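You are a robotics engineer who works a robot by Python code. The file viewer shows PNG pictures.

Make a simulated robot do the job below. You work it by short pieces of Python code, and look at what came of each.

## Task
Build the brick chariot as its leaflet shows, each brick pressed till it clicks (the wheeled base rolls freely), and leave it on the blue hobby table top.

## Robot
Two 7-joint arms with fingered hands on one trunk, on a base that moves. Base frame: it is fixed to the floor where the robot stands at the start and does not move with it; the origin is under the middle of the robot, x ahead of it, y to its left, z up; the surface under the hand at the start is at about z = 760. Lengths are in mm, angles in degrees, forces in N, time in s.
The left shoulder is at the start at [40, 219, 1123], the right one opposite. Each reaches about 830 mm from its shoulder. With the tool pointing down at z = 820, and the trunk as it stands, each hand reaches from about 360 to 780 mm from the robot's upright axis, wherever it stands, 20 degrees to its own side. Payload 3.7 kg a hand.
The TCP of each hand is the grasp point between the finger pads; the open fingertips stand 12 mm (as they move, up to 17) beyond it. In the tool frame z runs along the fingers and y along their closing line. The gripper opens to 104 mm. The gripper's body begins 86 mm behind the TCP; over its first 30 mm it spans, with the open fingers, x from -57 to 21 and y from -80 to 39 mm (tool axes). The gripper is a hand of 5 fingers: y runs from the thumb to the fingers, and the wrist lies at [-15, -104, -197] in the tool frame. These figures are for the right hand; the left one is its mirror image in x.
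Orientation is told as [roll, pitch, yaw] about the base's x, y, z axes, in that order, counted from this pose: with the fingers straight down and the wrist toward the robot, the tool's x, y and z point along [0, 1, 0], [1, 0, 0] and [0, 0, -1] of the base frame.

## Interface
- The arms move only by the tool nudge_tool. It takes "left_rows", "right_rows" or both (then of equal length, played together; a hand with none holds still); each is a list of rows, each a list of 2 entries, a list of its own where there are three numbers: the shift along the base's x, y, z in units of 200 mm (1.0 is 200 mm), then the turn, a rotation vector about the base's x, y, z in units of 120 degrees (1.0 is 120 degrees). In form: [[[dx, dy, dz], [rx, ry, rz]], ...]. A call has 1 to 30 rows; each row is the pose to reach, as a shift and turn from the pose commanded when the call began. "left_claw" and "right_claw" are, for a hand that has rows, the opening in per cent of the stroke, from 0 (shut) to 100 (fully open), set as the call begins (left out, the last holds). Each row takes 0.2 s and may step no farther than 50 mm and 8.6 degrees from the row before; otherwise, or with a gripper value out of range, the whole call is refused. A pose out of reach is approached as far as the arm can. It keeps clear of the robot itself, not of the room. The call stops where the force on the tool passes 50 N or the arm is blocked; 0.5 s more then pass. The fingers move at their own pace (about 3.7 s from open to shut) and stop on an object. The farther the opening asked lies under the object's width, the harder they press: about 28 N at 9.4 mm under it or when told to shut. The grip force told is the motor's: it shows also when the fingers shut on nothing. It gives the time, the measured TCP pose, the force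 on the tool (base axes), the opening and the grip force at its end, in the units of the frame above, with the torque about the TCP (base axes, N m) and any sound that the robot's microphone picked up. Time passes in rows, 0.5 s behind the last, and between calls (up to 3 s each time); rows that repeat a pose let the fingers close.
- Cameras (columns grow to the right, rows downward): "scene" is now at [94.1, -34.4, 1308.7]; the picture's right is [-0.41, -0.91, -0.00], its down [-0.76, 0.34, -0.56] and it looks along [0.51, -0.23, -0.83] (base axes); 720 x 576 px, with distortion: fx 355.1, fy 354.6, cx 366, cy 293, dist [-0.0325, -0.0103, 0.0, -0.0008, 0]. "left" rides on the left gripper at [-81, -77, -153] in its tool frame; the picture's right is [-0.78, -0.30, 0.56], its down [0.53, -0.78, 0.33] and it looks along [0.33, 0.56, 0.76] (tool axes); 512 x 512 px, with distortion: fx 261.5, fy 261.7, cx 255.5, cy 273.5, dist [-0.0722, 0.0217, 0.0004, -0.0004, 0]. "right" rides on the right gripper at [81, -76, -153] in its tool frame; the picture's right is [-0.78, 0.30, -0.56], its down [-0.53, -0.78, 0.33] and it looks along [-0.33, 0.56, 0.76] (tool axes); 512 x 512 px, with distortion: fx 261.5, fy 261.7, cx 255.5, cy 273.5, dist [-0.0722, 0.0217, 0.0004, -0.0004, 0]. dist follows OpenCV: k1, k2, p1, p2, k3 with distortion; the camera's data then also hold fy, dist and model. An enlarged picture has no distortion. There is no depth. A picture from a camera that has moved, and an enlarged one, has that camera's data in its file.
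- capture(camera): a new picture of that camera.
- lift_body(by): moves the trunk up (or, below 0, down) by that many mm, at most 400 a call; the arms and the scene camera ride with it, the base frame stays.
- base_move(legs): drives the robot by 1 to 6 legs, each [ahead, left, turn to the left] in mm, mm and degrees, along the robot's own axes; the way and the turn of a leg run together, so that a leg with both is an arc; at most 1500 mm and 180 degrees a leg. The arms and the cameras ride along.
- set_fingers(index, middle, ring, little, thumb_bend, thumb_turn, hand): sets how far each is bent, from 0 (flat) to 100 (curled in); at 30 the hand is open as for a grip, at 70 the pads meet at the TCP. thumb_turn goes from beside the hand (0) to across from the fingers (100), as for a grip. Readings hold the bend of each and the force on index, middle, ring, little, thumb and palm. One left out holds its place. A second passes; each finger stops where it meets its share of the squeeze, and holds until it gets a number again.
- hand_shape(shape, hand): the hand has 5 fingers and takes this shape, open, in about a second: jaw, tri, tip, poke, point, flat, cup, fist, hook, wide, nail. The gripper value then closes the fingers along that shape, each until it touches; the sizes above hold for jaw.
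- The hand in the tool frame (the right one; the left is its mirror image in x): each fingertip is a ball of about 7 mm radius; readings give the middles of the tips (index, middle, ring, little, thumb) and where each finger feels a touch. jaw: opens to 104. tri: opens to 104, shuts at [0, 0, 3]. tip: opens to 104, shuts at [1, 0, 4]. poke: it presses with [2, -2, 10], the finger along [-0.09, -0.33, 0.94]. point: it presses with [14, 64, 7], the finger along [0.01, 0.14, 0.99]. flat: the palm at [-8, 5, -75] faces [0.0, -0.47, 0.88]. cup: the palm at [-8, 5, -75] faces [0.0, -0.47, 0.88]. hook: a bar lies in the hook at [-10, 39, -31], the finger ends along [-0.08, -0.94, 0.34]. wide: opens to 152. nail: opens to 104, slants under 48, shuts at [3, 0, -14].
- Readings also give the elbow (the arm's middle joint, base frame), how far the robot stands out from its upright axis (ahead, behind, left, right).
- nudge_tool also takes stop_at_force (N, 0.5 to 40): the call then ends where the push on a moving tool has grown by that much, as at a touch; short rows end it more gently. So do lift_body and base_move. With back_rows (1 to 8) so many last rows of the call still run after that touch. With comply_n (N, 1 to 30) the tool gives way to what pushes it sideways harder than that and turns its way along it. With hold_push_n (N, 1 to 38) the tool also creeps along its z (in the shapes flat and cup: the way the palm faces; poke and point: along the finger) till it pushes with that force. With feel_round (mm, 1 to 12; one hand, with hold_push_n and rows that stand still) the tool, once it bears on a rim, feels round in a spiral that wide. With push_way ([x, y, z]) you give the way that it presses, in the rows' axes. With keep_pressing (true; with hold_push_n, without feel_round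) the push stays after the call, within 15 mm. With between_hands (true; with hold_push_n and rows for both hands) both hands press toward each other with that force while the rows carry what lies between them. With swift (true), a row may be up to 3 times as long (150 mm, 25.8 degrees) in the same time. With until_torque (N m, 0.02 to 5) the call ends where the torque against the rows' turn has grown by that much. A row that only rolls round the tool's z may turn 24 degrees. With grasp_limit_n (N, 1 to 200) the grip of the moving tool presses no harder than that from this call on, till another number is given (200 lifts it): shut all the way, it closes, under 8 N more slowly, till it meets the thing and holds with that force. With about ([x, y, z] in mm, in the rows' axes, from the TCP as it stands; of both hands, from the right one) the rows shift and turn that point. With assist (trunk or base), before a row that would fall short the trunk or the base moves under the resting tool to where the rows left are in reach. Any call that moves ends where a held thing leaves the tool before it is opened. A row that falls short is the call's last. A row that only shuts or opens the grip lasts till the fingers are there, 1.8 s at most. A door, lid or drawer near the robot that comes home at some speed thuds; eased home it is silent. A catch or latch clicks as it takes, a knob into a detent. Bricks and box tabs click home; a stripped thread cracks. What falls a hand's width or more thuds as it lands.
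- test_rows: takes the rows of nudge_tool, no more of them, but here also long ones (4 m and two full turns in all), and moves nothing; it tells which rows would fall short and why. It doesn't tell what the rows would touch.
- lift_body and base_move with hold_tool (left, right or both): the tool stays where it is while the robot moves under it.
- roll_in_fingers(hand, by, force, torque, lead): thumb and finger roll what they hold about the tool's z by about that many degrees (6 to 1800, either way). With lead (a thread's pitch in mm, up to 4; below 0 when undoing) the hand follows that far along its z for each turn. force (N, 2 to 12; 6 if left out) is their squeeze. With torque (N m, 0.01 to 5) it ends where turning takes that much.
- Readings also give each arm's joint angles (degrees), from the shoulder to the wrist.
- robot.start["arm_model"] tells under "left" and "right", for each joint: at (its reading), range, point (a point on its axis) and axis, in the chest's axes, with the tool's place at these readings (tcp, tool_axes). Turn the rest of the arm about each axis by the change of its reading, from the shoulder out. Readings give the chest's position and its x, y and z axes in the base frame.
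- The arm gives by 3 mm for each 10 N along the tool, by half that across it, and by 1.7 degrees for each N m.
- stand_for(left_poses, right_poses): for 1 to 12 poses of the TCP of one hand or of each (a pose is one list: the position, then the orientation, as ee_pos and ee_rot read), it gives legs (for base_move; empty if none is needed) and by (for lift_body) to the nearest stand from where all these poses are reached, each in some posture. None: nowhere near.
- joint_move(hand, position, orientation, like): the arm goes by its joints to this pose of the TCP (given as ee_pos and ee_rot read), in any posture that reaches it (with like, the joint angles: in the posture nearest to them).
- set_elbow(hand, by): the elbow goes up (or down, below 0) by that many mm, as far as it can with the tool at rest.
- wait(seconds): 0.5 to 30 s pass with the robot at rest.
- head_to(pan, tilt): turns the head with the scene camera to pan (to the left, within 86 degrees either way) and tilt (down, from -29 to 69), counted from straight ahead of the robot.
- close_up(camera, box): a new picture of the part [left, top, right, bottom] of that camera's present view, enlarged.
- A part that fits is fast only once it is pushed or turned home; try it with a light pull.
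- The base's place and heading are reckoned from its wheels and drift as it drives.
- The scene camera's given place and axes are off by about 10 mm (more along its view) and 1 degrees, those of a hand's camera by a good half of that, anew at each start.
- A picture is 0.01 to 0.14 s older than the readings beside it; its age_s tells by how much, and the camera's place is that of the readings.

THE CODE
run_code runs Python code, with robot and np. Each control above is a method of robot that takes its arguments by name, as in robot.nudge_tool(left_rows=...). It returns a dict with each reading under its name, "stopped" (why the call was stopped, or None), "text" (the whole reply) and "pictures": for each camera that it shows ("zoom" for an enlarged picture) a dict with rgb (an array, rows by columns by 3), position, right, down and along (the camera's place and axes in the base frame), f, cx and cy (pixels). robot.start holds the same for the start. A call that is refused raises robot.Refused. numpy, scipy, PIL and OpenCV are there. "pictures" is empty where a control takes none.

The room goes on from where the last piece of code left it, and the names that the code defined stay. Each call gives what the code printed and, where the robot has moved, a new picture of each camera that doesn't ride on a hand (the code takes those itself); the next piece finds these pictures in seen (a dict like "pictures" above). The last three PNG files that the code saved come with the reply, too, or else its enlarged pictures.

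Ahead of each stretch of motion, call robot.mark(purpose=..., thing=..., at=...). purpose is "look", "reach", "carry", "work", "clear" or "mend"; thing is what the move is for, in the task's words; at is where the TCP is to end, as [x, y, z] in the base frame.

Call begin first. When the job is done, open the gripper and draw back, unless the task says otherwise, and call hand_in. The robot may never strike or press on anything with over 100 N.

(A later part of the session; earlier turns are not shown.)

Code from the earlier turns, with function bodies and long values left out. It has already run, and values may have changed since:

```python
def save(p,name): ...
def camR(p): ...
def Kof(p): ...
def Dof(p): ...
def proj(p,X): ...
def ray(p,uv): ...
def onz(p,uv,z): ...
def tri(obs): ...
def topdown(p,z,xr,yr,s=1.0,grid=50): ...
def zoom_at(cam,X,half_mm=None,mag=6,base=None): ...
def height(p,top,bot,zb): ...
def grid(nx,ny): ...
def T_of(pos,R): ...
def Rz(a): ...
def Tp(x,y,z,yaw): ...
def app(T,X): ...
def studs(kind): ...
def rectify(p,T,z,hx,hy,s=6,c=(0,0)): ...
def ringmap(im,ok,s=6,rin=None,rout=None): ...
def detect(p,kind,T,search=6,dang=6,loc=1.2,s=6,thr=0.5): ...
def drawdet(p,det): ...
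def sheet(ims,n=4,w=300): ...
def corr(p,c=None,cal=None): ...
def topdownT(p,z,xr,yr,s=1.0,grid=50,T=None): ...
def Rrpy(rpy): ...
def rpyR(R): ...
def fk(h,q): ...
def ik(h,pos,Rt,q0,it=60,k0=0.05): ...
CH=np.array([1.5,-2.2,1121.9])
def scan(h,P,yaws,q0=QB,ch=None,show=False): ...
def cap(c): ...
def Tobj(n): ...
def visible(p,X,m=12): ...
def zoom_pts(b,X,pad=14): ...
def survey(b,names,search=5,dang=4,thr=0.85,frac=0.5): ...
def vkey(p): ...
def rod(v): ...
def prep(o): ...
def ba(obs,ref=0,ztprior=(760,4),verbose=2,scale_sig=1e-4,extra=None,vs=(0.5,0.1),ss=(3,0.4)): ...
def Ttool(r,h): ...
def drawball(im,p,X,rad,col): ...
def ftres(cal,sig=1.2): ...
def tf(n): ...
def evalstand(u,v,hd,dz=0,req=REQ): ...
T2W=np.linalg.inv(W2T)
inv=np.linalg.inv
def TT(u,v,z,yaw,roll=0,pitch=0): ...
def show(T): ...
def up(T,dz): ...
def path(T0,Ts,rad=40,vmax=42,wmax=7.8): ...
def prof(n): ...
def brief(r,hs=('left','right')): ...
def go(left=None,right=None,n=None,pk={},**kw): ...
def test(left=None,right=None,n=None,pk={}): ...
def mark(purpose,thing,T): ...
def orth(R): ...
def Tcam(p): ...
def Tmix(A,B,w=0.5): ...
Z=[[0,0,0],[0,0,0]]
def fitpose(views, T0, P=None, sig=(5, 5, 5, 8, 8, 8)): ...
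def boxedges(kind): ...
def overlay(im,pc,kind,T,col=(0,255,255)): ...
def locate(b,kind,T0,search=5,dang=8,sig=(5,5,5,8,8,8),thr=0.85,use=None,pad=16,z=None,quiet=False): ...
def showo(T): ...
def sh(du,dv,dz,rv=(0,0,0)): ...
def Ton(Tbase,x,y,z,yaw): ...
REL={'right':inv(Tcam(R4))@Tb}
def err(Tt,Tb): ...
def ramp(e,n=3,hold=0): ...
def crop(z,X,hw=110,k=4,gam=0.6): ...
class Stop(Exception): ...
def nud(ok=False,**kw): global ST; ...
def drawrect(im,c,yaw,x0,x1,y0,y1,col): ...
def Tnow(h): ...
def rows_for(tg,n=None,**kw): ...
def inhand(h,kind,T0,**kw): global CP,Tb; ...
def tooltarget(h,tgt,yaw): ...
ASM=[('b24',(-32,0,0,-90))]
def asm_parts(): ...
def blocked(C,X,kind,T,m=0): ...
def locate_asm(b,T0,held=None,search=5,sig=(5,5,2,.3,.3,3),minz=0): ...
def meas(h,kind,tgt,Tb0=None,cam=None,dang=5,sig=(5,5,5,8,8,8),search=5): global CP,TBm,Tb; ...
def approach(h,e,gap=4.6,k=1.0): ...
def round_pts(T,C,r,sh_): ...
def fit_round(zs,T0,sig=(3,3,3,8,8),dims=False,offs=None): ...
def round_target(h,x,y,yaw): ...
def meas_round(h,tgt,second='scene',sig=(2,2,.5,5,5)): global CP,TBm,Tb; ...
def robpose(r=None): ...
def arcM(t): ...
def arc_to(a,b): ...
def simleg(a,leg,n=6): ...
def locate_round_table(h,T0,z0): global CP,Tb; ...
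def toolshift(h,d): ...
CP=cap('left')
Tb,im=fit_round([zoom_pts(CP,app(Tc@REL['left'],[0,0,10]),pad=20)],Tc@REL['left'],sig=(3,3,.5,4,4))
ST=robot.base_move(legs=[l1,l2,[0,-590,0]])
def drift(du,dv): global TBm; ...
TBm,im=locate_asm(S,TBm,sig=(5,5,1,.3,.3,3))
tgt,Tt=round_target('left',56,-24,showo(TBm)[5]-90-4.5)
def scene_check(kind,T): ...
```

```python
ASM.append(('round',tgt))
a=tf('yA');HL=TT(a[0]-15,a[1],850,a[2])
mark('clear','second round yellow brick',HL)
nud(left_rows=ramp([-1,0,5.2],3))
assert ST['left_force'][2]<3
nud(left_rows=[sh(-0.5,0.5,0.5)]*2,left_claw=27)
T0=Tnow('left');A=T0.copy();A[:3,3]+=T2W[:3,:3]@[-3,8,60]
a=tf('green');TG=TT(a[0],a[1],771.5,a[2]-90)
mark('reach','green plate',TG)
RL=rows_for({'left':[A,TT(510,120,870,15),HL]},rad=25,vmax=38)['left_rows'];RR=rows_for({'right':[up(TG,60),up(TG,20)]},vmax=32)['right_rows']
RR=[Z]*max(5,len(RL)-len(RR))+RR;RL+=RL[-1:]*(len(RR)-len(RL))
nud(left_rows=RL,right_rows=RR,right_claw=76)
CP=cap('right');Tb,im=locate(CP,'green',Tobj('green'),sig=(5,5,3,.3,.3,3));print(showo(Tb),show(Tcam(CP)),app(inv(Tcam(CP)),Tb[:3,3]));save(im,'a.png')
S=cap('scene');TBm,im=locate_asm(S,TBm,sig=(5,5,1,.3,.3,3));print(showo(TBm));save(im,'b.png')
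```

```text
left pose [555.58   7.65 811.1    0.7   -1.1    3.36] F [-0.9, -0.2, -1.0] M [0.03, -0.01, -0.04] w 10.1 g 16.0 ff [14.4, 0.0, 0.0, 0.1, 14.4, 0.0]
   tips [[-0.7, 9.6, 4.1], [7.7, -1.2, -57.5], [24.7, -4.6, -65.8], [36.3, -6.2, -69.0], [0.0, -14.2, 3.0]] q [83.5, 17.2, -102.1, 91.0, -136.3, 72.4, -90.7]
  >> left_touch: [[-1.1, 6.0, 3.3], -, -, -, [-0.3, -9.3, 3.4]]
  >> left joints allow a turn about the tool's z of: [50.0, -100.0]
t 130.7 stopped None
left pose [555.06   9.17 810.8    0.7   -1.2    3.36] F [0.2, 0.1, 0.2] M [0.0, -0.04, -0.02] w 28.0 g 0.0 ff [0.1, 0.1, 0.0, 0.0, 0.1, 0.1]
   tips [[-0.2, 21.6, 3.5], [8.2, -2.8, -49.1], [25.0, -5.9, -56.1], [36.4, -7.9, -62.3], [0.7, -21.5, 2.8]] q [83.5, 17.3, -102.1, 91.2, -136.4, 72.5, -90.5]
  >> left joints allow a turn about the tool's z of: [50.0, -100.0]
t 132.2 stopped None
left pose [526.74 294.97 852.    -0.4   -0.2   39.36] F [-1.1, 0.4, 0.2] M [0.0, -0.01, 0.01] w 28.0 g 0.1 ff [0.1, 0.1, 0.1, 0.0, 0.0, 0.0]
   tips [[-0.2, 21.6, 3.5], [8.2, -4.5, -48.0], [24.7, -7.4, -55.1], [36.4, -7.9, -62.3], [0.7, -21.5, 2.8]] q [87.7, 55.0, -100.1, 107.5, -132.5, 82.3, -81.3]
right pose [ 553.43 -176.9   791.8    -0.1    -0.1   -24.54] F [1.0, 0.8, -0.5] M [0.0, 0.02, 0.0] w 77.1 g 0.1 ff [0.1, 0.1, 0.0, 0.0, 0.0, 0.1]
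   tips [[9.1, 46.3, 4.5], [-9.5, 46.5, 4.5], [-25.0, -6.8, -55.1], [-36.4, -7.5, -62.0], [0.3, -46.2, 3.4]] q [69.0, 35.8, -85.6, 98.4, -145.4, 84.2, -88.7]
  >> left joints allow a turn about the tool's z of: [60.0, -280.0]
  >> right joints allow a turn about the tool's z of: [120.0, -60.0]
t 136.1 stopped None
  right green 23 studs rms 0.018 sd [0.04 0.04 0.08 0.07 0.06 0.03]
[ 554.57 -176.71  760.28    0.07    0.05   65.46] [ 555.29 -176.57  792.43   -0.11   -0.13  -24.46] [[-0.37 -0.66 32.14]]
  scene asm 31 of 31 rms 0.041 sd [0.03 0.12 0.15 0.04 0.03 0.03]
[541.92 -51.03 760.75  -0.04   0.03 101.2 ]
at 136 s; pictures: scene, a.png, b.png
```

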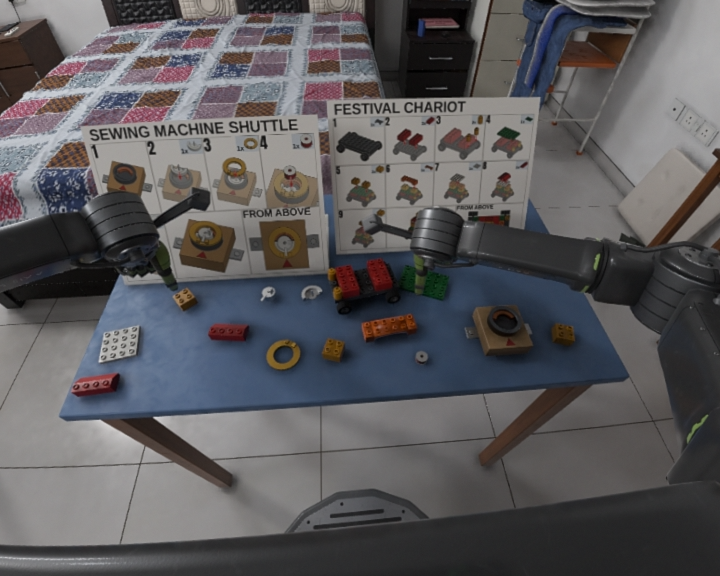

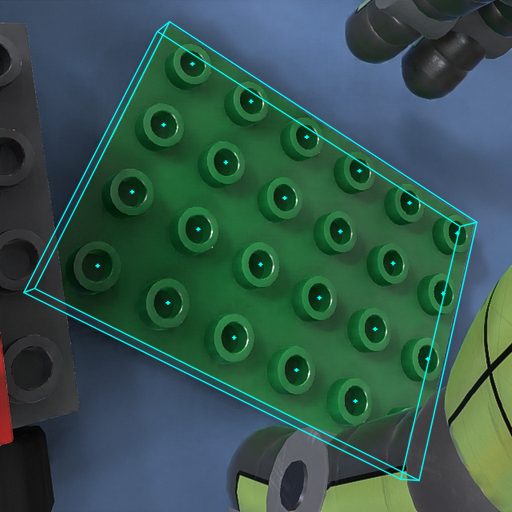

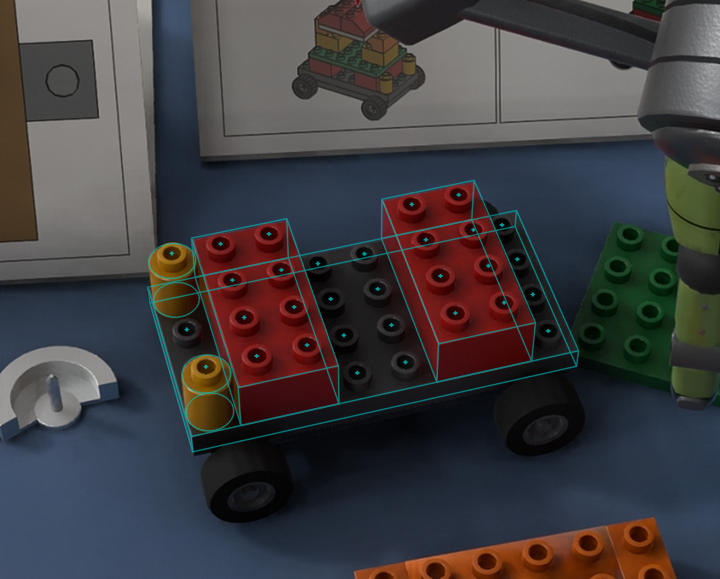

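```python
ax=np.array([np.sin(np.radians(24.5)),np.cos(np.radians(24.5)),0])
nud(right_rows=ramp([-0.6,-0.2,-18,*(-0.9*ax)],3))
nud(right_rows=[Z]*4,hold_push_n=3,push_way=[0,0,-1])
CP=cap('right');Tb,im=locate(CP,'green',Tb,sig=(5,5,3,.3,.3,3));print(showo(Tb),show(Tcam(CP)),app(inv(Tcam(CP)),Tb[:3,3]));save(im,'a.png')
```

```text
right pose [ 553.1  -177.68  775.2     0.1    -0.7   -24.44] F [-0.2, -0.7, -0.5] M [0.01, 0.04, 0.0] w 77.1 g 0.0 ff [0.1, 0.1, 0.0, 0.1, 0.0, 0.0]
   tips [[9.1, 46.3, 4.5], [-9.5, 46.5, 4.5], [-25.0, -6.8, -55.1], [-36.4, -7.5, -62.0], [0.3, -46.2, 3.4]] q [67.3, 35.6, -86.7, 97.6, -148.0, 82.5, -87.2]
  >> right joints allow a turn about the tool's z of: [120.0, -60.0]
t 137.0 stopped None
right pose [ 552.99 -177.41  771.3     0.2    -0.8   -24.44] F [1.0, -0.1, 4.4] M [0.01, 0.05, 0.03] w 76.8 g 0.0 ff [0.1, 1.2, 0.0, 0.0, 2.1, 0.0]
   tips [[9.1, 46.3, 4.5], [-9.5, 46.5, 4.5], [-25.0, -6.8, -55.1], [-36.4, -7.5, -62.0], [0.3, -46.2, 3.4]] q [67.0, 35.5, -86.9, 97.1, -148.3, 82.0, -87.1]
  >> left_mean force: [-0.08, -0.22, -0.11]
  >> right_mean force: [0.45, -0.24, 0.95]
  >> right_touch: [-, [-11.7, 48.3, 11.0], -, -, [3.6, -52.5, 9.5]]
  >> right joints allow a turn about the tool's z of: [120.0, -60.0]
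t 138.1 stopped None
  right green 20 studs rms 0.015 sd [0.04 0.04 0.08 0.07 0.06 0.03]
[ 551.8  -176.35  759.52    0.04    0.02   65.4 ] [ 552.84 -178.    771.05    0.14   -0.92  -24.58] [[ 1.04 -1.82 11.51]]
at 138 s; pictures: scene, a.png
```

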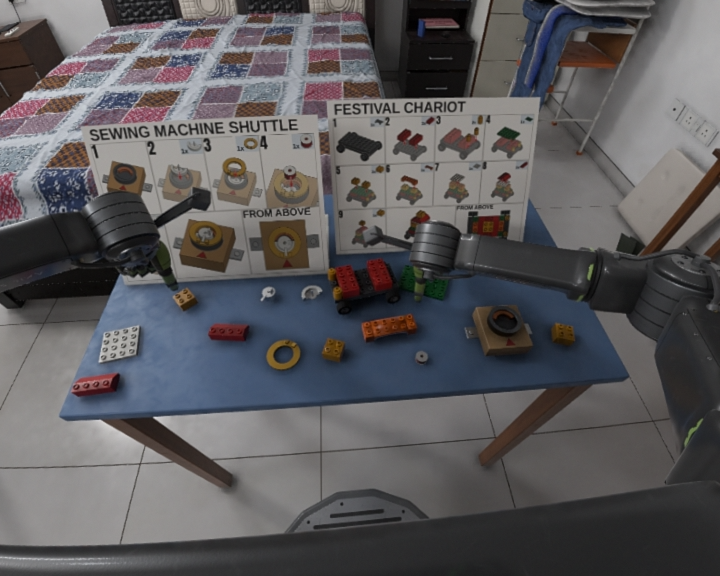

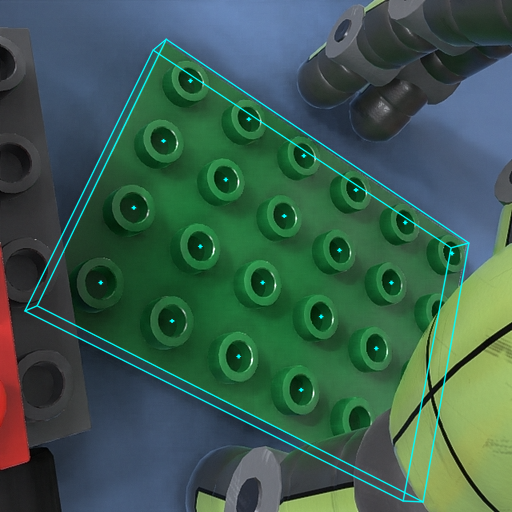

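```python
nud(right_rows=[sh(-0.6,1.0,0)]*5,right_claw=0,hold_push_n=3,push_way=[0,0,-1],grasp_limit_n=16)
inhand('right','green',Tb)
```

```text
right pose [ 553.19 -177.11  772.2     0.2    -0.7   -24.44] F [-2.2, 1.0, 7.3] M [0.07, 0.07, -0.05] w 55.9 g 8.1 ff [4.2, 3.1, 0.0, 0.0, 10.5, 0.0]
   tips [[8.7, 33.4, 4.2], [-9.4, 34.2, 3.8], [-25.3, -7.3, -56.6], [-35.9, -7.5, -62.6], [0.4, -37.8, 2.6]] q [67.1, 35.4, -86.8, 97.3, -148.1, 82.2, -87.1]
  >> left_mean force: [0.11, 0.08, -0.13]
  >> right_mean force: [-0.47, 0.3, 3.32]
  >> right_touch: [[9.7, 30.0, 7.7], [-9.0, 30.4, 6.9], -, -, [-0.6, -33.8, 6.0]]
  >> right joints allow a turn about the tool's z of: [120.0, -60.0]
t 139.6 stopped None
  right green 20 studs rms 0.024 sd [0.05 0.04 0.08 0.08 0.06 0.03]
obj [ 550.97 -174.98  759.84    0.05   -0.05   66.15] tool [ 553.32 -176.53  772.12    0.19   -0.87  -24.47] in hand [ 0.39 -2.96 12.24]
at 140 s; pictures: scene, a.png
```

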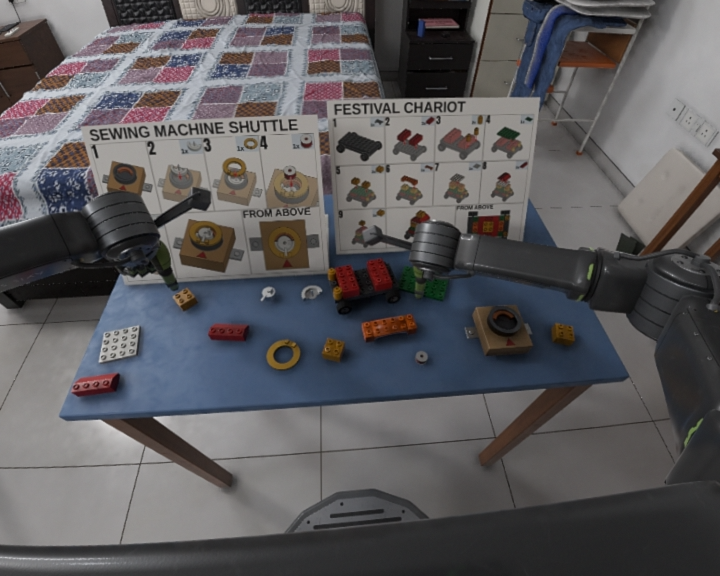

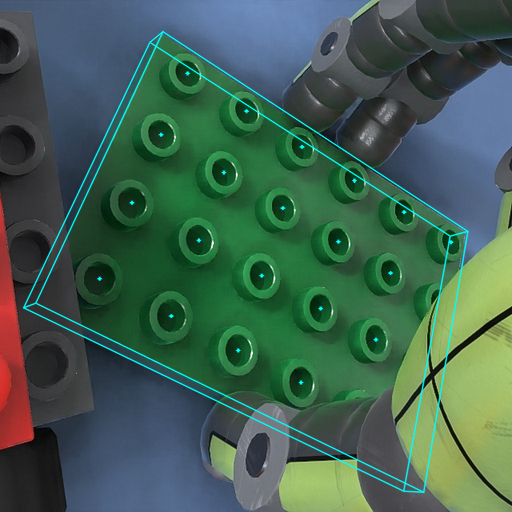

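```python
tgt,Tt=tooltarget('right',(0,0,19.2,0,(0,180)),10);print(tgt,show(Tt))
mark('carry','green plate',Tt)
nud(ok=True,right_rows=[sh(0,0,4),sh(0,-1,8),sh(0,-4,12)])
inhand('right','green',up(Tb,5),search=7)
```

```text
(0, 0, 19.2, 0) [544.76 -50.89 824.     0.09  -0.81  10.57]
right pose [ 552.72 -180.66  782.4     0.1    -0.7   -24.44] F [0.4, -1.0, 0.3] M [-0.01, -0.01, -0.02] w 36.7 g 0.1 ff [0.1, 0.0, 0.1, 0.0, 0.4, 0.0]
   tips [[9.1, 24.2, 4.1], [-9.3, 24.7, 2.6], [-25.3, -7.3, -56.6], [-37.2, -8.0, -62.2], [-0.2, -24.7, 3.4]] q [68.0, 36.4, -86.4, 98.5, -147.2, 83.0, -87.6]
  >> right_touch: [-, -, -, -, [-4.6, -25.6, 10.6]]
  >> right joints allow a turn about the tool's z of: [120.0, -60.0]
  >> stopped in row 3 (right hand): the held thing left the tool; the commanded pose is now the measured one
t 140.9 stopped stopped in row 3 (right hand): the held thing left the tool; the commanded pose is now the measured one
  right green 18 studs rms 0.023 sd [0.05 0.05 0.1  0.1  0.07 0.03]
obj [ 552.91 -180.97  760.1    -0.09    0.02   67.86] tool [ 553.51 -182.15  782.53    0.01   -0.84  -24.47] in hand [ 0.82 -1.37 22.41]
at 141 s; pictures: scene, a.png
```

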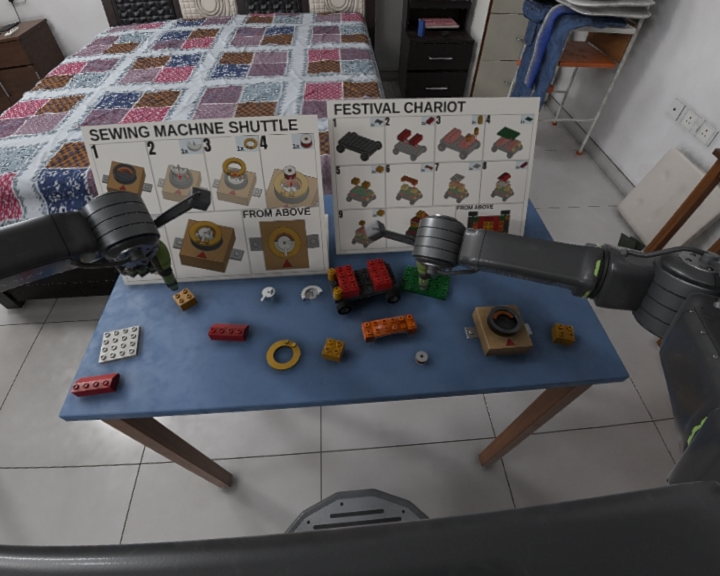

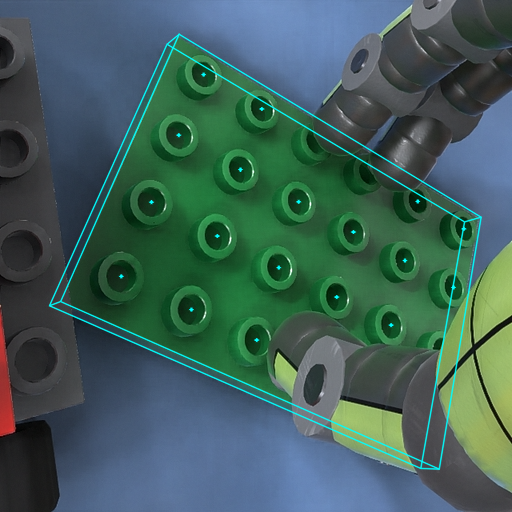

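```python
b=showo(Tb);TG=TT(b[0],b[1],771,b[5]-90)
mark('mend','green plate',TG)
nud(right_rows=ramp([-0.3,1.0,3,0,0,2.2],2,4),right_claw=68,grasp_limit_n=200)
inhand('right','green',Tb)
```

```text
right pose [ 552.66 -178.95  784.      0.     -0.6   -22.24] F [0.1, 0.6, 0.8] M [-0.03, 0.0, 0.01] w 69.7 g 0.2 ff [0.0, 0.0, 0.0, 0.1, 0.1, 0.0]
   tips [[8.6, 42.4, 4.3], [-9.3, 42.0, 4.2], [-25.1, -7.5, -56.1], [-37.0, -8.3, -62.4], [-0.5, -42.6, 2.8]] q [68.4, 36.8, -86.5, 99.1, -146.8, 81.9, -89.4]
  >> left_mean force: [-0.17, 0.17, 0.18]
  >> right_mean force: [-0.16, -0.1, 0.1]
  >> right joints allow a turn about the tool's z of: [130.0, -60.0]
t 142.8 stopped None
  right green 22 studs rms 0.023 sd [0.05 0.04 0.09 0.07 0.06 0.03]
obj [ 552.08 -177.85  759.83    0.05    0.1    67.76] tool [ 552.08 -177.95  784.84   -0.06   -0.63  -22.23] in hand [ 0.12 -0.32 25.01]
at 143 s; pictures: scene, a.png
```

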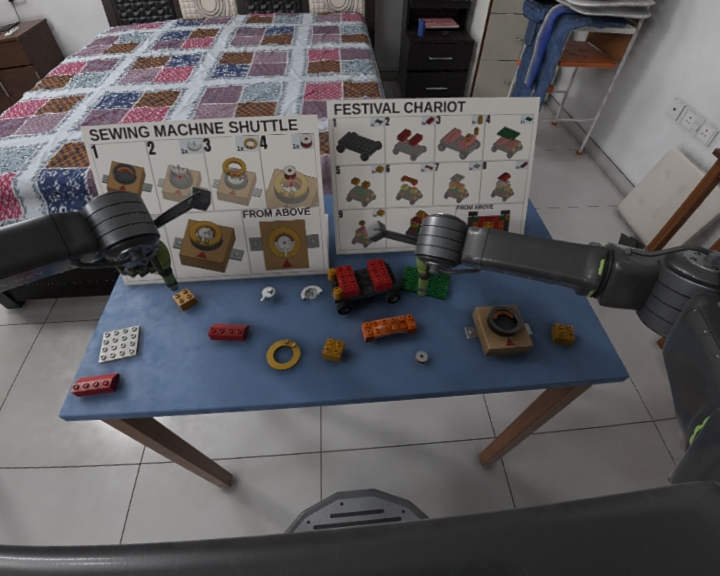

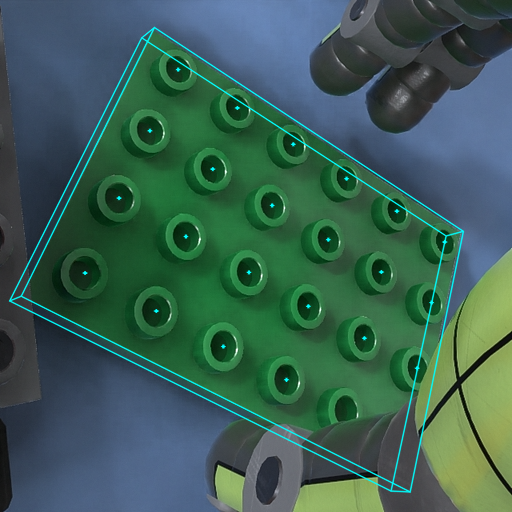

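```python
nud(right_rows=[sh(-0.8,0.3,-6),sh(-1.2,0.5,-10)]+[sh(-1.2,0.5,-10)]*4,hold_push_n=14,push_way=[0,0,-1])
inhand('right','green',Tb)
S=cap('scene');z=zoom_pts(S,Tb[:3,3],pad=40);save(crop(z,Tb[:3,3],200,2),'b.png')
```

```text
right pose [ 553.12 -177.46  771.7     0.3    -0.6   -22.34] F [-0.7, -0.6, 14.4] M [0.08, 0.21, 0.05] w 69.8 g 0.0 ff [0.1, 5.7, 0.0, 0.0, 8.8, 0.1]
   tips [[8.6, 42.4, 4.3], [-9.3, 42.0, 4.2], [-25.1, -7.5, -56.1], [-37.0, -8.3, -62.4], [-1.1, -45.4, 3.4]] q [67.1, 36.2, -87.1, 97.3, -147.8, 80.0, -89.1]
  >> left_mean force: [0.23, -0.13, -0.05]
  >> right_mean force: [-0.32, -0.8, 15.58]
  >> right_touch: [-, [-11.5, 42.1, 11.8], -, -, [2.4, -50.1, 11.4]]
  >> right joints allow a turn about the tool's z of: [120.0, -60.0]
t 144.3 stopped None
  right green 20 studs rms 0.018 sd [0.05 0.04 0.08 0.07 0.06 0.03]
obj [ 553.68 -178.37  758.9    -0.07   -0.12   67.77] tool [ 554.53 -176.83  770.24    0.18   -0.66  -22.23] in hand [-1.79 -0.34 11.34]
at 144 s; pictures: scene, a.png, b.png
```

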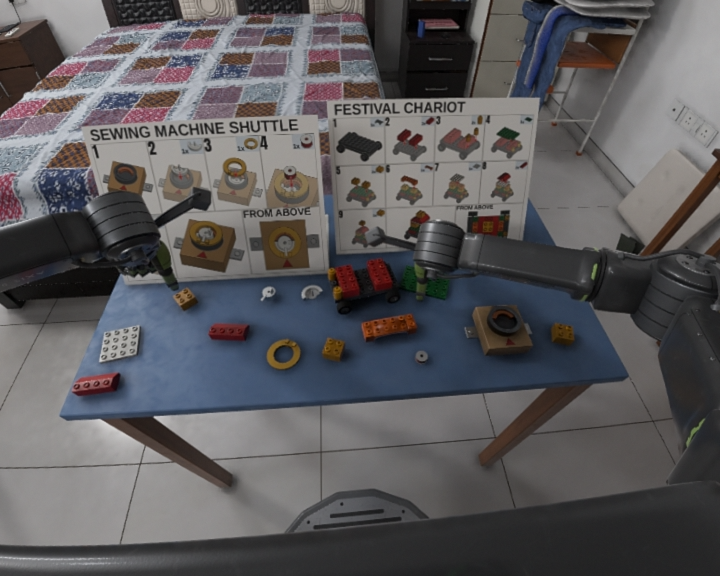

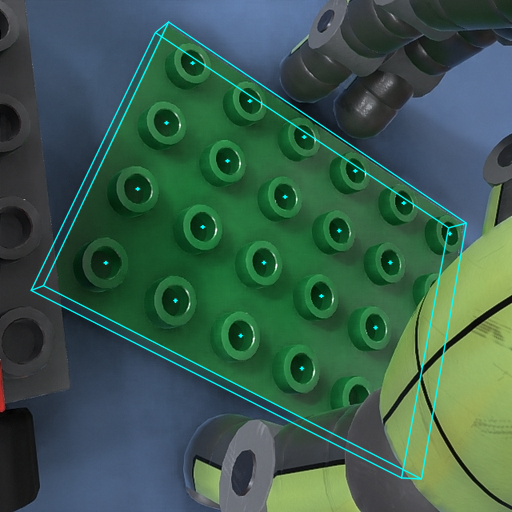

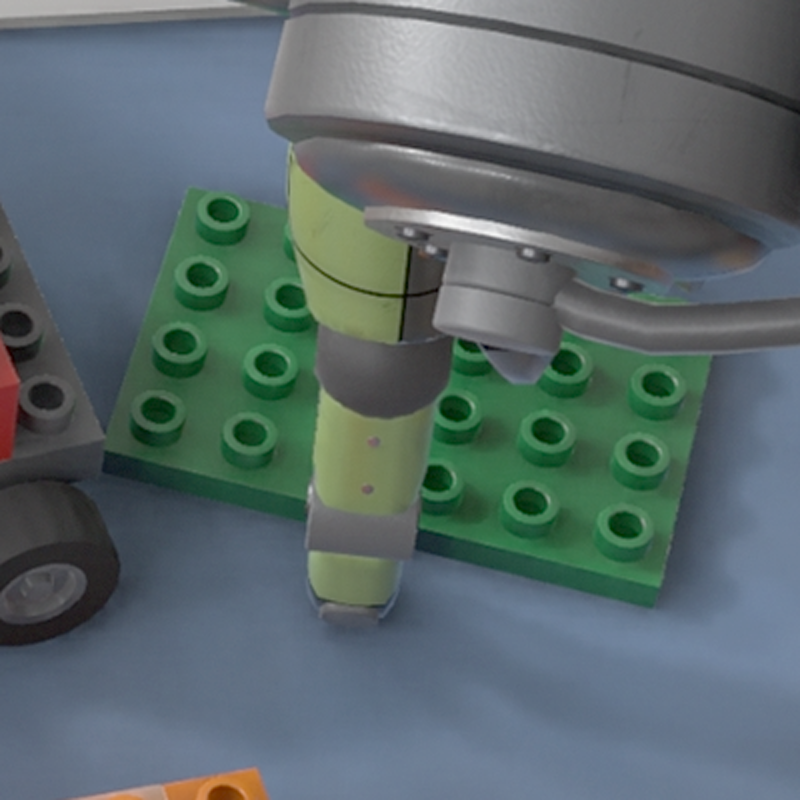

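```python
nud(right_rows=[Z]*7,right_claw=0,hold_push_n=14,push_way=[0,0,-1])
inhand('right','green',Tb)
```

```text
right pose [ 552.88 -175.83  773.3     0.4    -1.1   -22.24] F [-2.5, 1.7, 12.8] M [0.07, -0.02, 0.03] w 54.5 g 5.0 ff [7.6, 0.3, 0.1, 0.1, 8.7, 0.0]
   tips [[8.7, 28.7, 3.4], [-8.5, 31.7, 2.8], [-25.1, -6.3, -59.4], [-37.7, -8.2, -64.2], [-0.9, -39.7, 2.9]] q [67.2, 36.3, -87.2, 97.8, -148.2, 80.2, -88.6]
  >> left_mean force: [-0.02, 0.26, -0.06]
  >> right_mean force: [-2.56, 2.53, 14.93]
  >> right_touch: [[8.0, 25.8, 6.9], -, -, -, [-1.4, -36.9, 6.4]]
  >> right joints allow a turn about the tool's z of: [120.0, -60.0]
t 147.0 stopped None
  right green 19 studs rms 0.018 sd [0.05 0.05 0.09 0.08 0.06 0.03]
obj [ 547.13 -177.51  760.36   -0.06   -0.06   70.45] tool [ 553.34 -176.62  773.72    0.3    -1.14  -22.2 ] in hand [-3.24 -5.67 13.24]
at 147 s; pictures: scene, a.png
```

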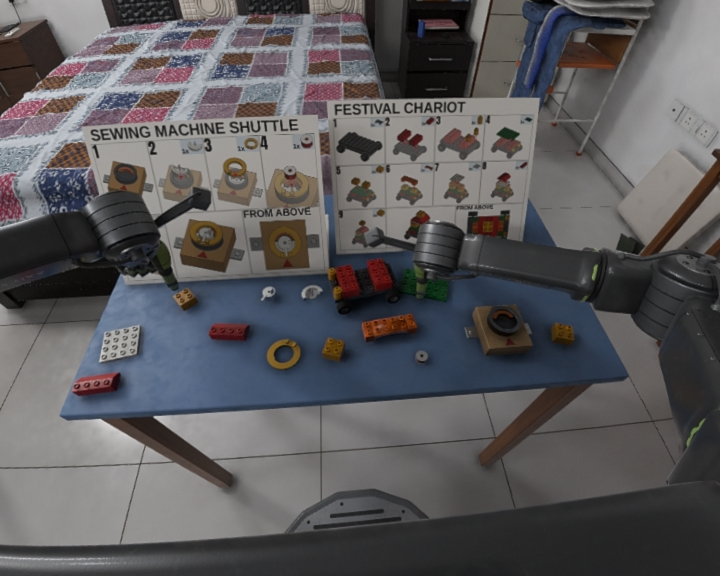

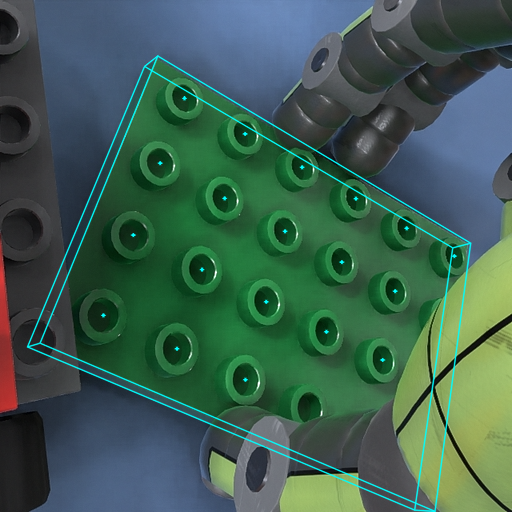

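```python
b=showo(Tb);t=show(Tcam(CP))
nud(ok=True,right_rows=[sh(0,0,7),sh(-1,0,11)]+[sh(b[0]-t[0]+0.8,b[1]-t[1]+1.5,11.5,(0,0,2.6))]*3,right_claw=69)
inhand('right','green',Tb)
```

```text
right pose [ 545.29 -177.9   776.7     0.1    -0.8   -19.94] F [0.6, -0.4, -0.1] M [-0.03, 0.03, 0.02] w 70.8 g 0.0 ff [0.1, 0.1, 0.1, 0.0, 0.1, 0.0]
   tips [[8.8, 43.2, 3.8], [-8.2, 41.2, 2.3], [-24.6, -7.2, -56.1], [-36.3, -7.8, -61.9], [0.1, -43.2, 2.9]] q [67.6, 37.9, -87.4, 100.7, -147.8, 80.1, -89.9]
  >> left_mean force: [-0.17, 0.04, 0.15]
  >> right_mean force: [0.03, 0.11, 0.01]
  >> right joints allow a turn about the tool's z of: [140.0, -60.0]
t 148.4 stopped None
  right green 21 studs rms 0.021 sd [0.05 0.04 0.08 0.08 0.06 0.03]
obj [ 544.4  -177.66  759.72    0.05   -0.1    70.25] tool [ 544.38 -176.88  776.71    0.09   -0.83  -20.02] in hand [-0.75  0.04 16.99]
at 148 s; pictures: scene, a.png
```

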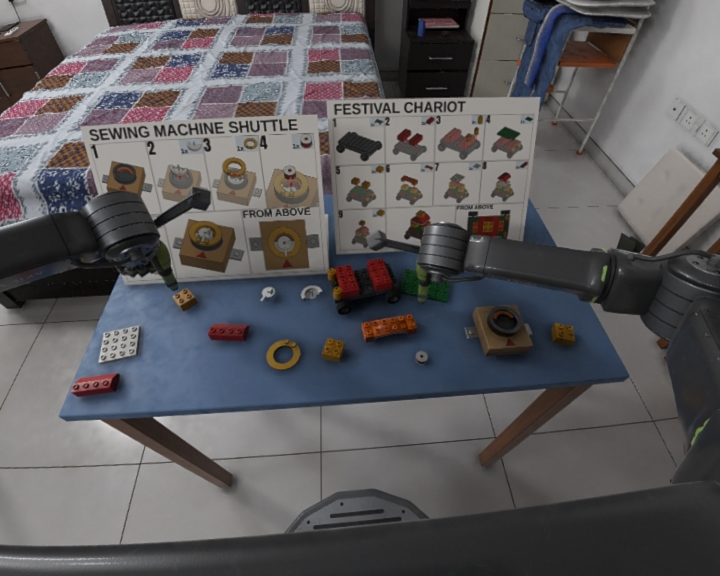

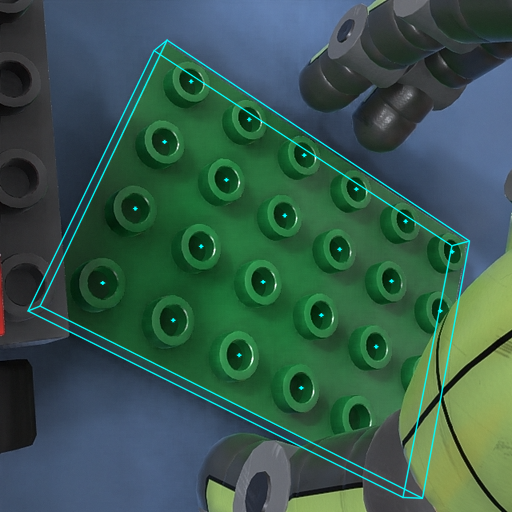

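```python
nud(right_rows=[sh(-0.3,-0.6,-3)]*4,hold_push_n=2.5,push_way=[0,0,-1])
nud(right_rows=[Z]*7,right_claw=0,hold_push_n=2.5,push_way=[0,0,-1],grasp_limit_n=3.5)
inhand('right','green',Tb)
```

```text
right pose [ 544.65 -177.41  770.5     0.2    -0.6   -19.84] F [0.0, 0.1, 3.5] M [0.11, 0.14, 0.01] w 70.7 g 0.1 ff [0.0, 0.0, 0.0, 0.1, 3.8, 0.0]
   tips [[8.8, 43.2, 3.8], [-8.2, 41.2, 2.3], [-24.6, -7.2, -56.1], [-37.0, -8.0, -61.7], [-1.2, -43.6, 2.5]] q [67.1, 37.9, -87.7, 100.2, -148.2, 79.3, -89.7]
  >> left_mean force: [-0.38, 0.04, -0.09]
  >> right_mean force: [-0.12, 0.03, 1.2]
  >> right_touch: [-, -, -, -, [2.8, -49.7, 11.1]]
  >> right joints allow a turn about the tool's z of: [140.0, -60.0]
t 149.6 stopped None
right pose [ 545.27 -177.58  772.1     0.3    -0.6   -20.04] F [-0.7, 0.6, 2.5] M [0.02, 0.04, -0.02] w 57.7 g 3.7 ff [1.8, 1.5, 0.1, 0.1, 4.6, 0.0]
   tips [[9.0, 35.2, 3.9], [-8.0, 34.8, 3.6], [-24.8, -5.1, -60.6], [-37.5, -6.6, -67.9], [-0.5, -39.0, 3.3]] q [67.1, 37.9, -87.7, 100.2, -148.2, 79.4, -89.8]
  >> left_mean force: [0.13, 0.03, 0.08]
  >> right_mean force: [-0.56, 0.79, 2.82]
  >> right_touch: [[9.2, 30.7, 6.3], [-8.2, 30.0, 5.7], -, -, [-0.6, -34.0, 5.2]]
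  >> right joints allow a turn about the tool's z of: [140.0, -60.0]
t 151.8 stopped None
  right green 20 studs rms 0.022 sd [0.05 0.04 0.09 0.08 0.06 0.03]
obj [ 542.81 -176.34  758.85    0.08   -0.04   70.43] tool [ 545.28 -176.91  771.07    0.15   -0.73  -19.87] in hand [-0.33 -2.67 12.19]
at 152 s; pictures: scene, a.png
```

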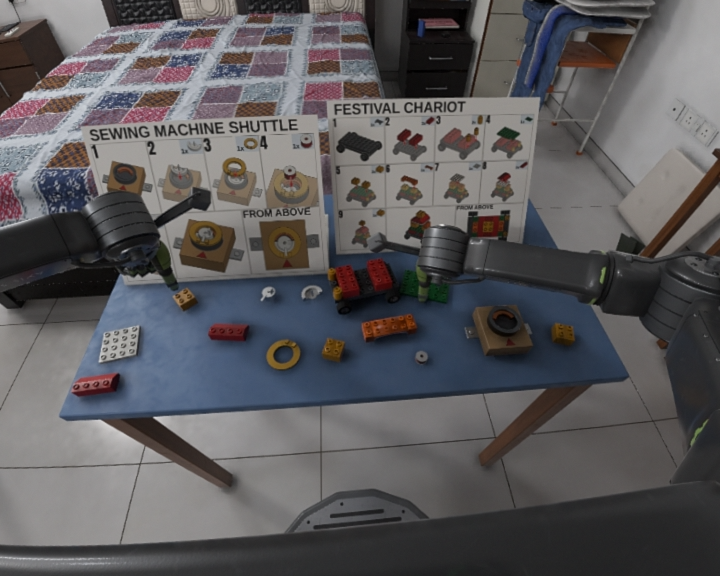

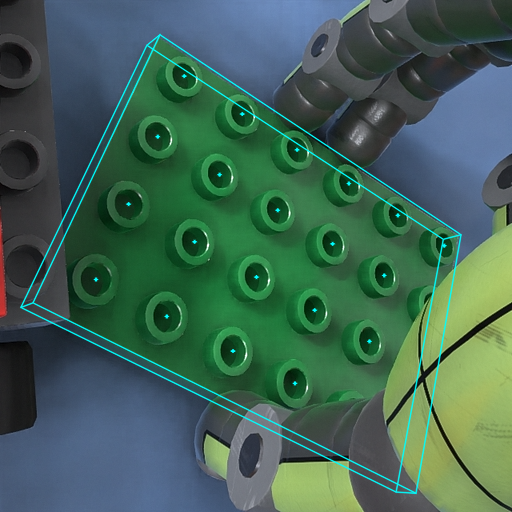

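```python
nud(ok=True,right_rows=[sh(-0.7,0.3,0)]*4,hold_push_n=9,push_way=[0,0,-1])
inhand('right','green',Tb)
```

```text
right pose [ 545.28 -177.36  771.8     0.4    -0.8   -19.84] F [0.1, -1.2, 8.0] M [0.16, 0.17, 0.06] w 58.1 g 4.1 ff [2.2, 2.0, 0.1, 0.0, 10.2, 0.0]
   tips [[7.6, 35.0, 3.6], [-8.0, 34.8, 3.6], [-24.8, -5.1, -60.6], [-37.5, -6.6, -67.9], [-0.5, -39.0, 3.3]] q [67.1, 37.9, -87.6, 100.0, -148.2, 79.1, -89.8]
  >> left_mean force: [-0.17, 0.05, 0.07]
  >> right_mean force: [0.27, -0.92, 7.79]
  >> right_touch: [[8.5, 29.2, 5.7], [-9.1, 29.9, 6.3], -, -, [2.4, -40.2, 9.0]]
  >> right joints allow a turn about the tool's z of: [140.0, -60.0]
t 152.8 stopped None
  right green 20 studs rms 0.023 sd [0.05 0.04 0.08 0.08 0.06 0.03]
obj [ 542.58 -178.19  760.11    0.04    0.01   70.34] tool [ 545.12 -178.46  772.03    0.26   -0.66  -19.92] in hand [-0.67 -2.62 11.88]
at 153 s; pictures: scene, a.png
```

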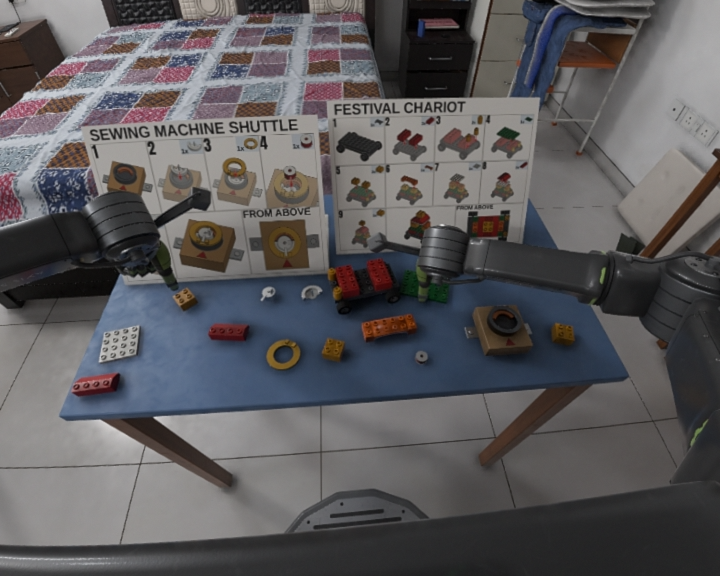

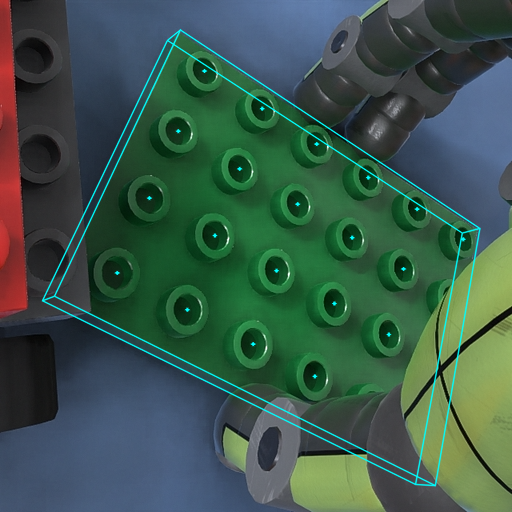

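```python
ax=np.array([np.sin(np.radians(20)),np.cos(np.radians(20)),0])
nud(right_rows=ramp([0,0,0,*(1.1*ax)],2,2),hold_push_n=9,push_way=[0,0,-1])
inhand('right','green',Tb)
tgt,Tt=tooltarget('right',(0,0,19.2,0,(0,180)),10)
mark('carry','green plate',Tt)
nud(ok=True,right_rows=[sh(0,0,5),sh(0,0,10),sh(0,-2,14)])
inhand('right','green',up(Tb,5),search=7)
```

```text
right pose [ 545.3  -178.44  771.4     0.4    -0.2   -19.84] F [-0.8, -0.2, 8.3] M [-0.03, -0.13, -0.03] w 58.2 g 3.4 ff [6.4, 2.2, 0.0, 0.2, 5.4, 0.0]
   tips [[7.6, 35.0, 3.6], [-8.2, 35.3, 2.8], [-24.8, -5.1, -60.6], [-37.5, -6.6, -67.9], [0.2, -40.2, 3.0]] q [67.1, 37.9, -87.5, 99.6, -147.6, 78.8, -90.2]
  >> left_mean force: [0.22, -0.06, 0.26]
  >> right_mean force: [-0.48, -0.04, 8.84]
  >> right_touch: [[10.2, 34.1, 10.6], [-9.1, 29.8, 6.8], -, -, [1.4, -35.4, 6.7]]
  >> right joints allow a turn about the tool's z of: [130.0, -60.0]
t 153.8 stopped None
  right green 20 studs rms 0.022 sd [0.05 0.04 0.09 0.08 0.06 0.03]
obj [ 542.64 -178.76  759.48    0.01   -0.04   70.29] tool [ 545.64 -179.24  771.15    0.33   -0.31  -19.89] in hand [-0.64 -3.05 11.64]
right pose [ 544.36 -180.34  781.      0.2     0.3   -19.94] F [-0.5, 0.6, 0.1] M [-0.01, -0.04, 0.01] w 43.8 g 0.1 ff [0.4, 0.0, 0.0, 0.1, 0.3, 0.1]
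   tips [[9.4, 27.7, 4.2], [-9.1, 29.1, 4.2], [-25.1, -6.9, -58.7], [-37.1, -7.8, -65.1], [0.1, -28.9, 2.6]] q [68.1, 38.4, -87.0, 100.7, -146.0, 80.0, -90.9]
  >> right_touch: [[9.0, 25.2, 9.8], -, -, -, [-4.6, -31.3, 11.3]]
  >> right joints allow a turn about the tool's z of: [140.0, -60.0]
  >> stopped in row 3 (right hand): the held thing left the tool; the commanded pose is now the measured one
t 154.9 stopped stopped in row 3 (right hand): the held thing left the tool; the commanded pose is now the measured one
  right green 20 studs rms 0.023 sd [0.05 0.04 0.1  0.09 0.07 0.03]
obj [ 541.21 -177.05  759.8    -0.07    0.02   70.09] tool [ 544.63 -180.1   780.64    0.03    0.24  -19.86] in hand [ 1.71 -4.16 20.85]
at 155 s; pictures: scene, a.png
```

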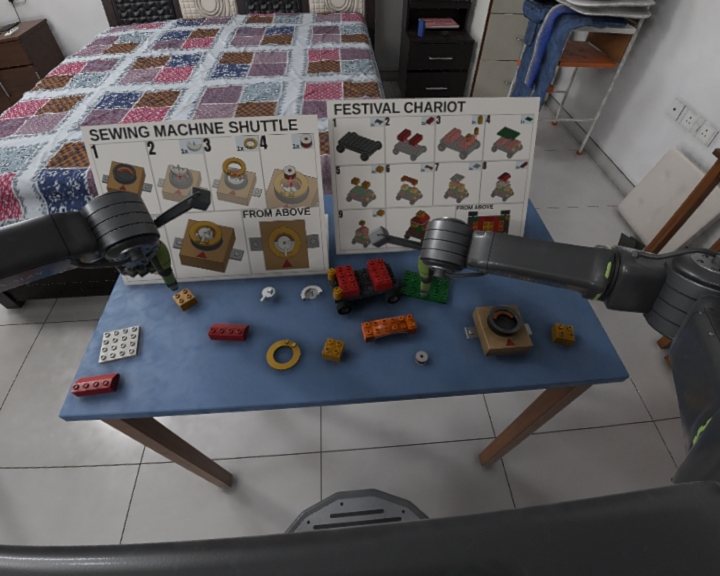

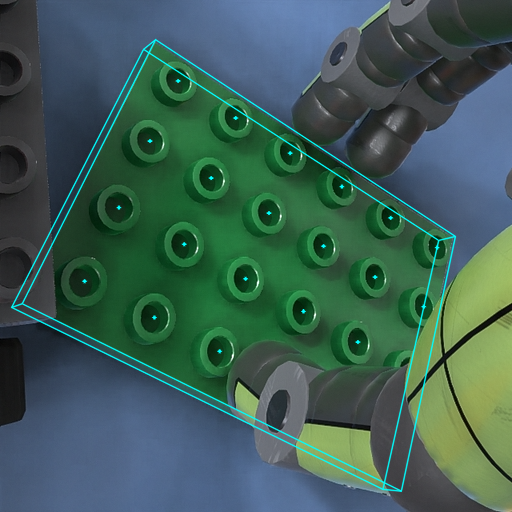

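```python
S=cap('scene');z=zoom_pts(S,app(T2W,[[470,-500,760],[600,-500,760]]),pad=30)
save(topdownT(corr(z),760.4,(440,620),(-540,-420),5,10),'a.png')
for u,yw in((545,-7),(520,-7),(500,-7)):
    q,e,pts,mg=ik('right',np.array([u-10,-517+14,766])-CH,Rrpy([0,0,yw]),ST['right_joint angles']);print(u,q.round(),round(e,1),round(mg))
test(right=[TT(552,-260,780,-10),TT(548,-400,780,-8),TT(515,-492,780,-8),TT(512,-517,766,-8)])
```

```text
545 [  70.   70.  -94.   75. -105.   31. -157.] 0.0 15
520 [  68.   74.  -93.   81. -109.   31. -154.] 0.0 18
500 [  65.   78.  -90.   86. -112.   31. -151.] 0.0 21
11 rows
every row is in reach
right fingertips at the last pose, as now bent (base frame): [[303.0, -680.0, 762.0], [295.0, -696.0, 762.0], [255.0, -691.0, 825.0], [249.0, -702.0, 831.0], [249.0, -658.0, 763.0]]
at 155 s; pictures: scene, a.png
```

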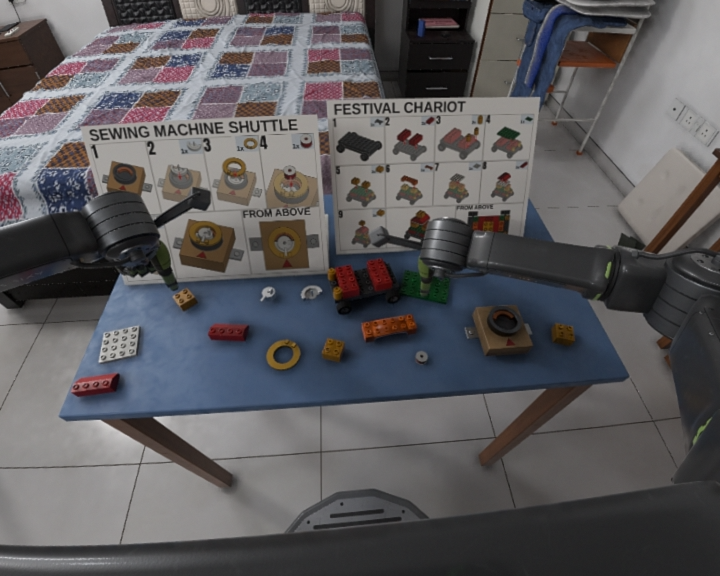

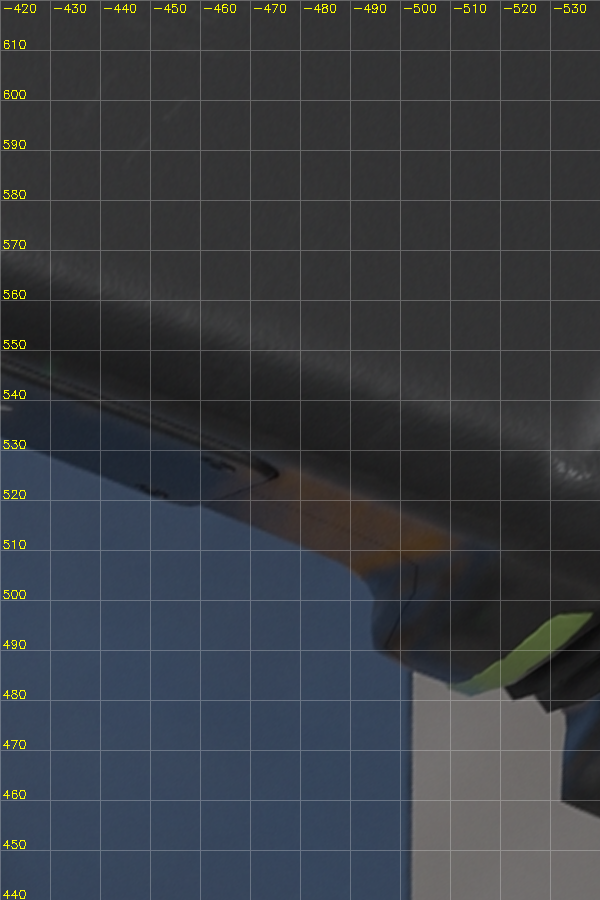

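```python
mark('mend','green plate',TT(535,-477,781,-7))
d=toolshift('right',[17.7,-4.2,0])
nud(ok=True,right_rows=[sh(0,0,5),sh(d[0]*.6,d[1]*.6,6),sh(d[0],d[1],4.5)],right_claw=32,grasp_limit_n=200)
inhand('right','green',Tb)
```

```text
right pose [ 545.88 -161.08  785.1     0.1     0.3   -19.94] F [-0.8, -0.7, -0.3] M [0.0, 0.02, 0.01] w 32.7 g 0.0 ff [0.1, 0.0, 0.0, 0.0, 0.1, 0.1]
   tips [[9.4, 23.2, 4.2], [-9.5, 24.0, 3.6], [-24.9, -6.8, -55.5], [-35.9, -7.9, -61.1], [0.2, -24.0, 3.3]] q [68.7, 35.6, -86.9, 99.7, -145.8, 81.8, -90.2]
  >> right joints allow a turn about the tool's z of: [130.0, -60.0]
t 156.0 stopped None
  right green 14 studs rms 0.029 sd [0.08 0.07 0.14 0.12 0.09 0.04]
obj [ 540.71 -177.34  759.26    0.09   -0.1    70.77] tool [ 546.21 -161.87  784.75    0.13    0.2   -19.96] in hand [-16.48   0.2   25.45]
at 156 s; pictures: scene, a.png
```

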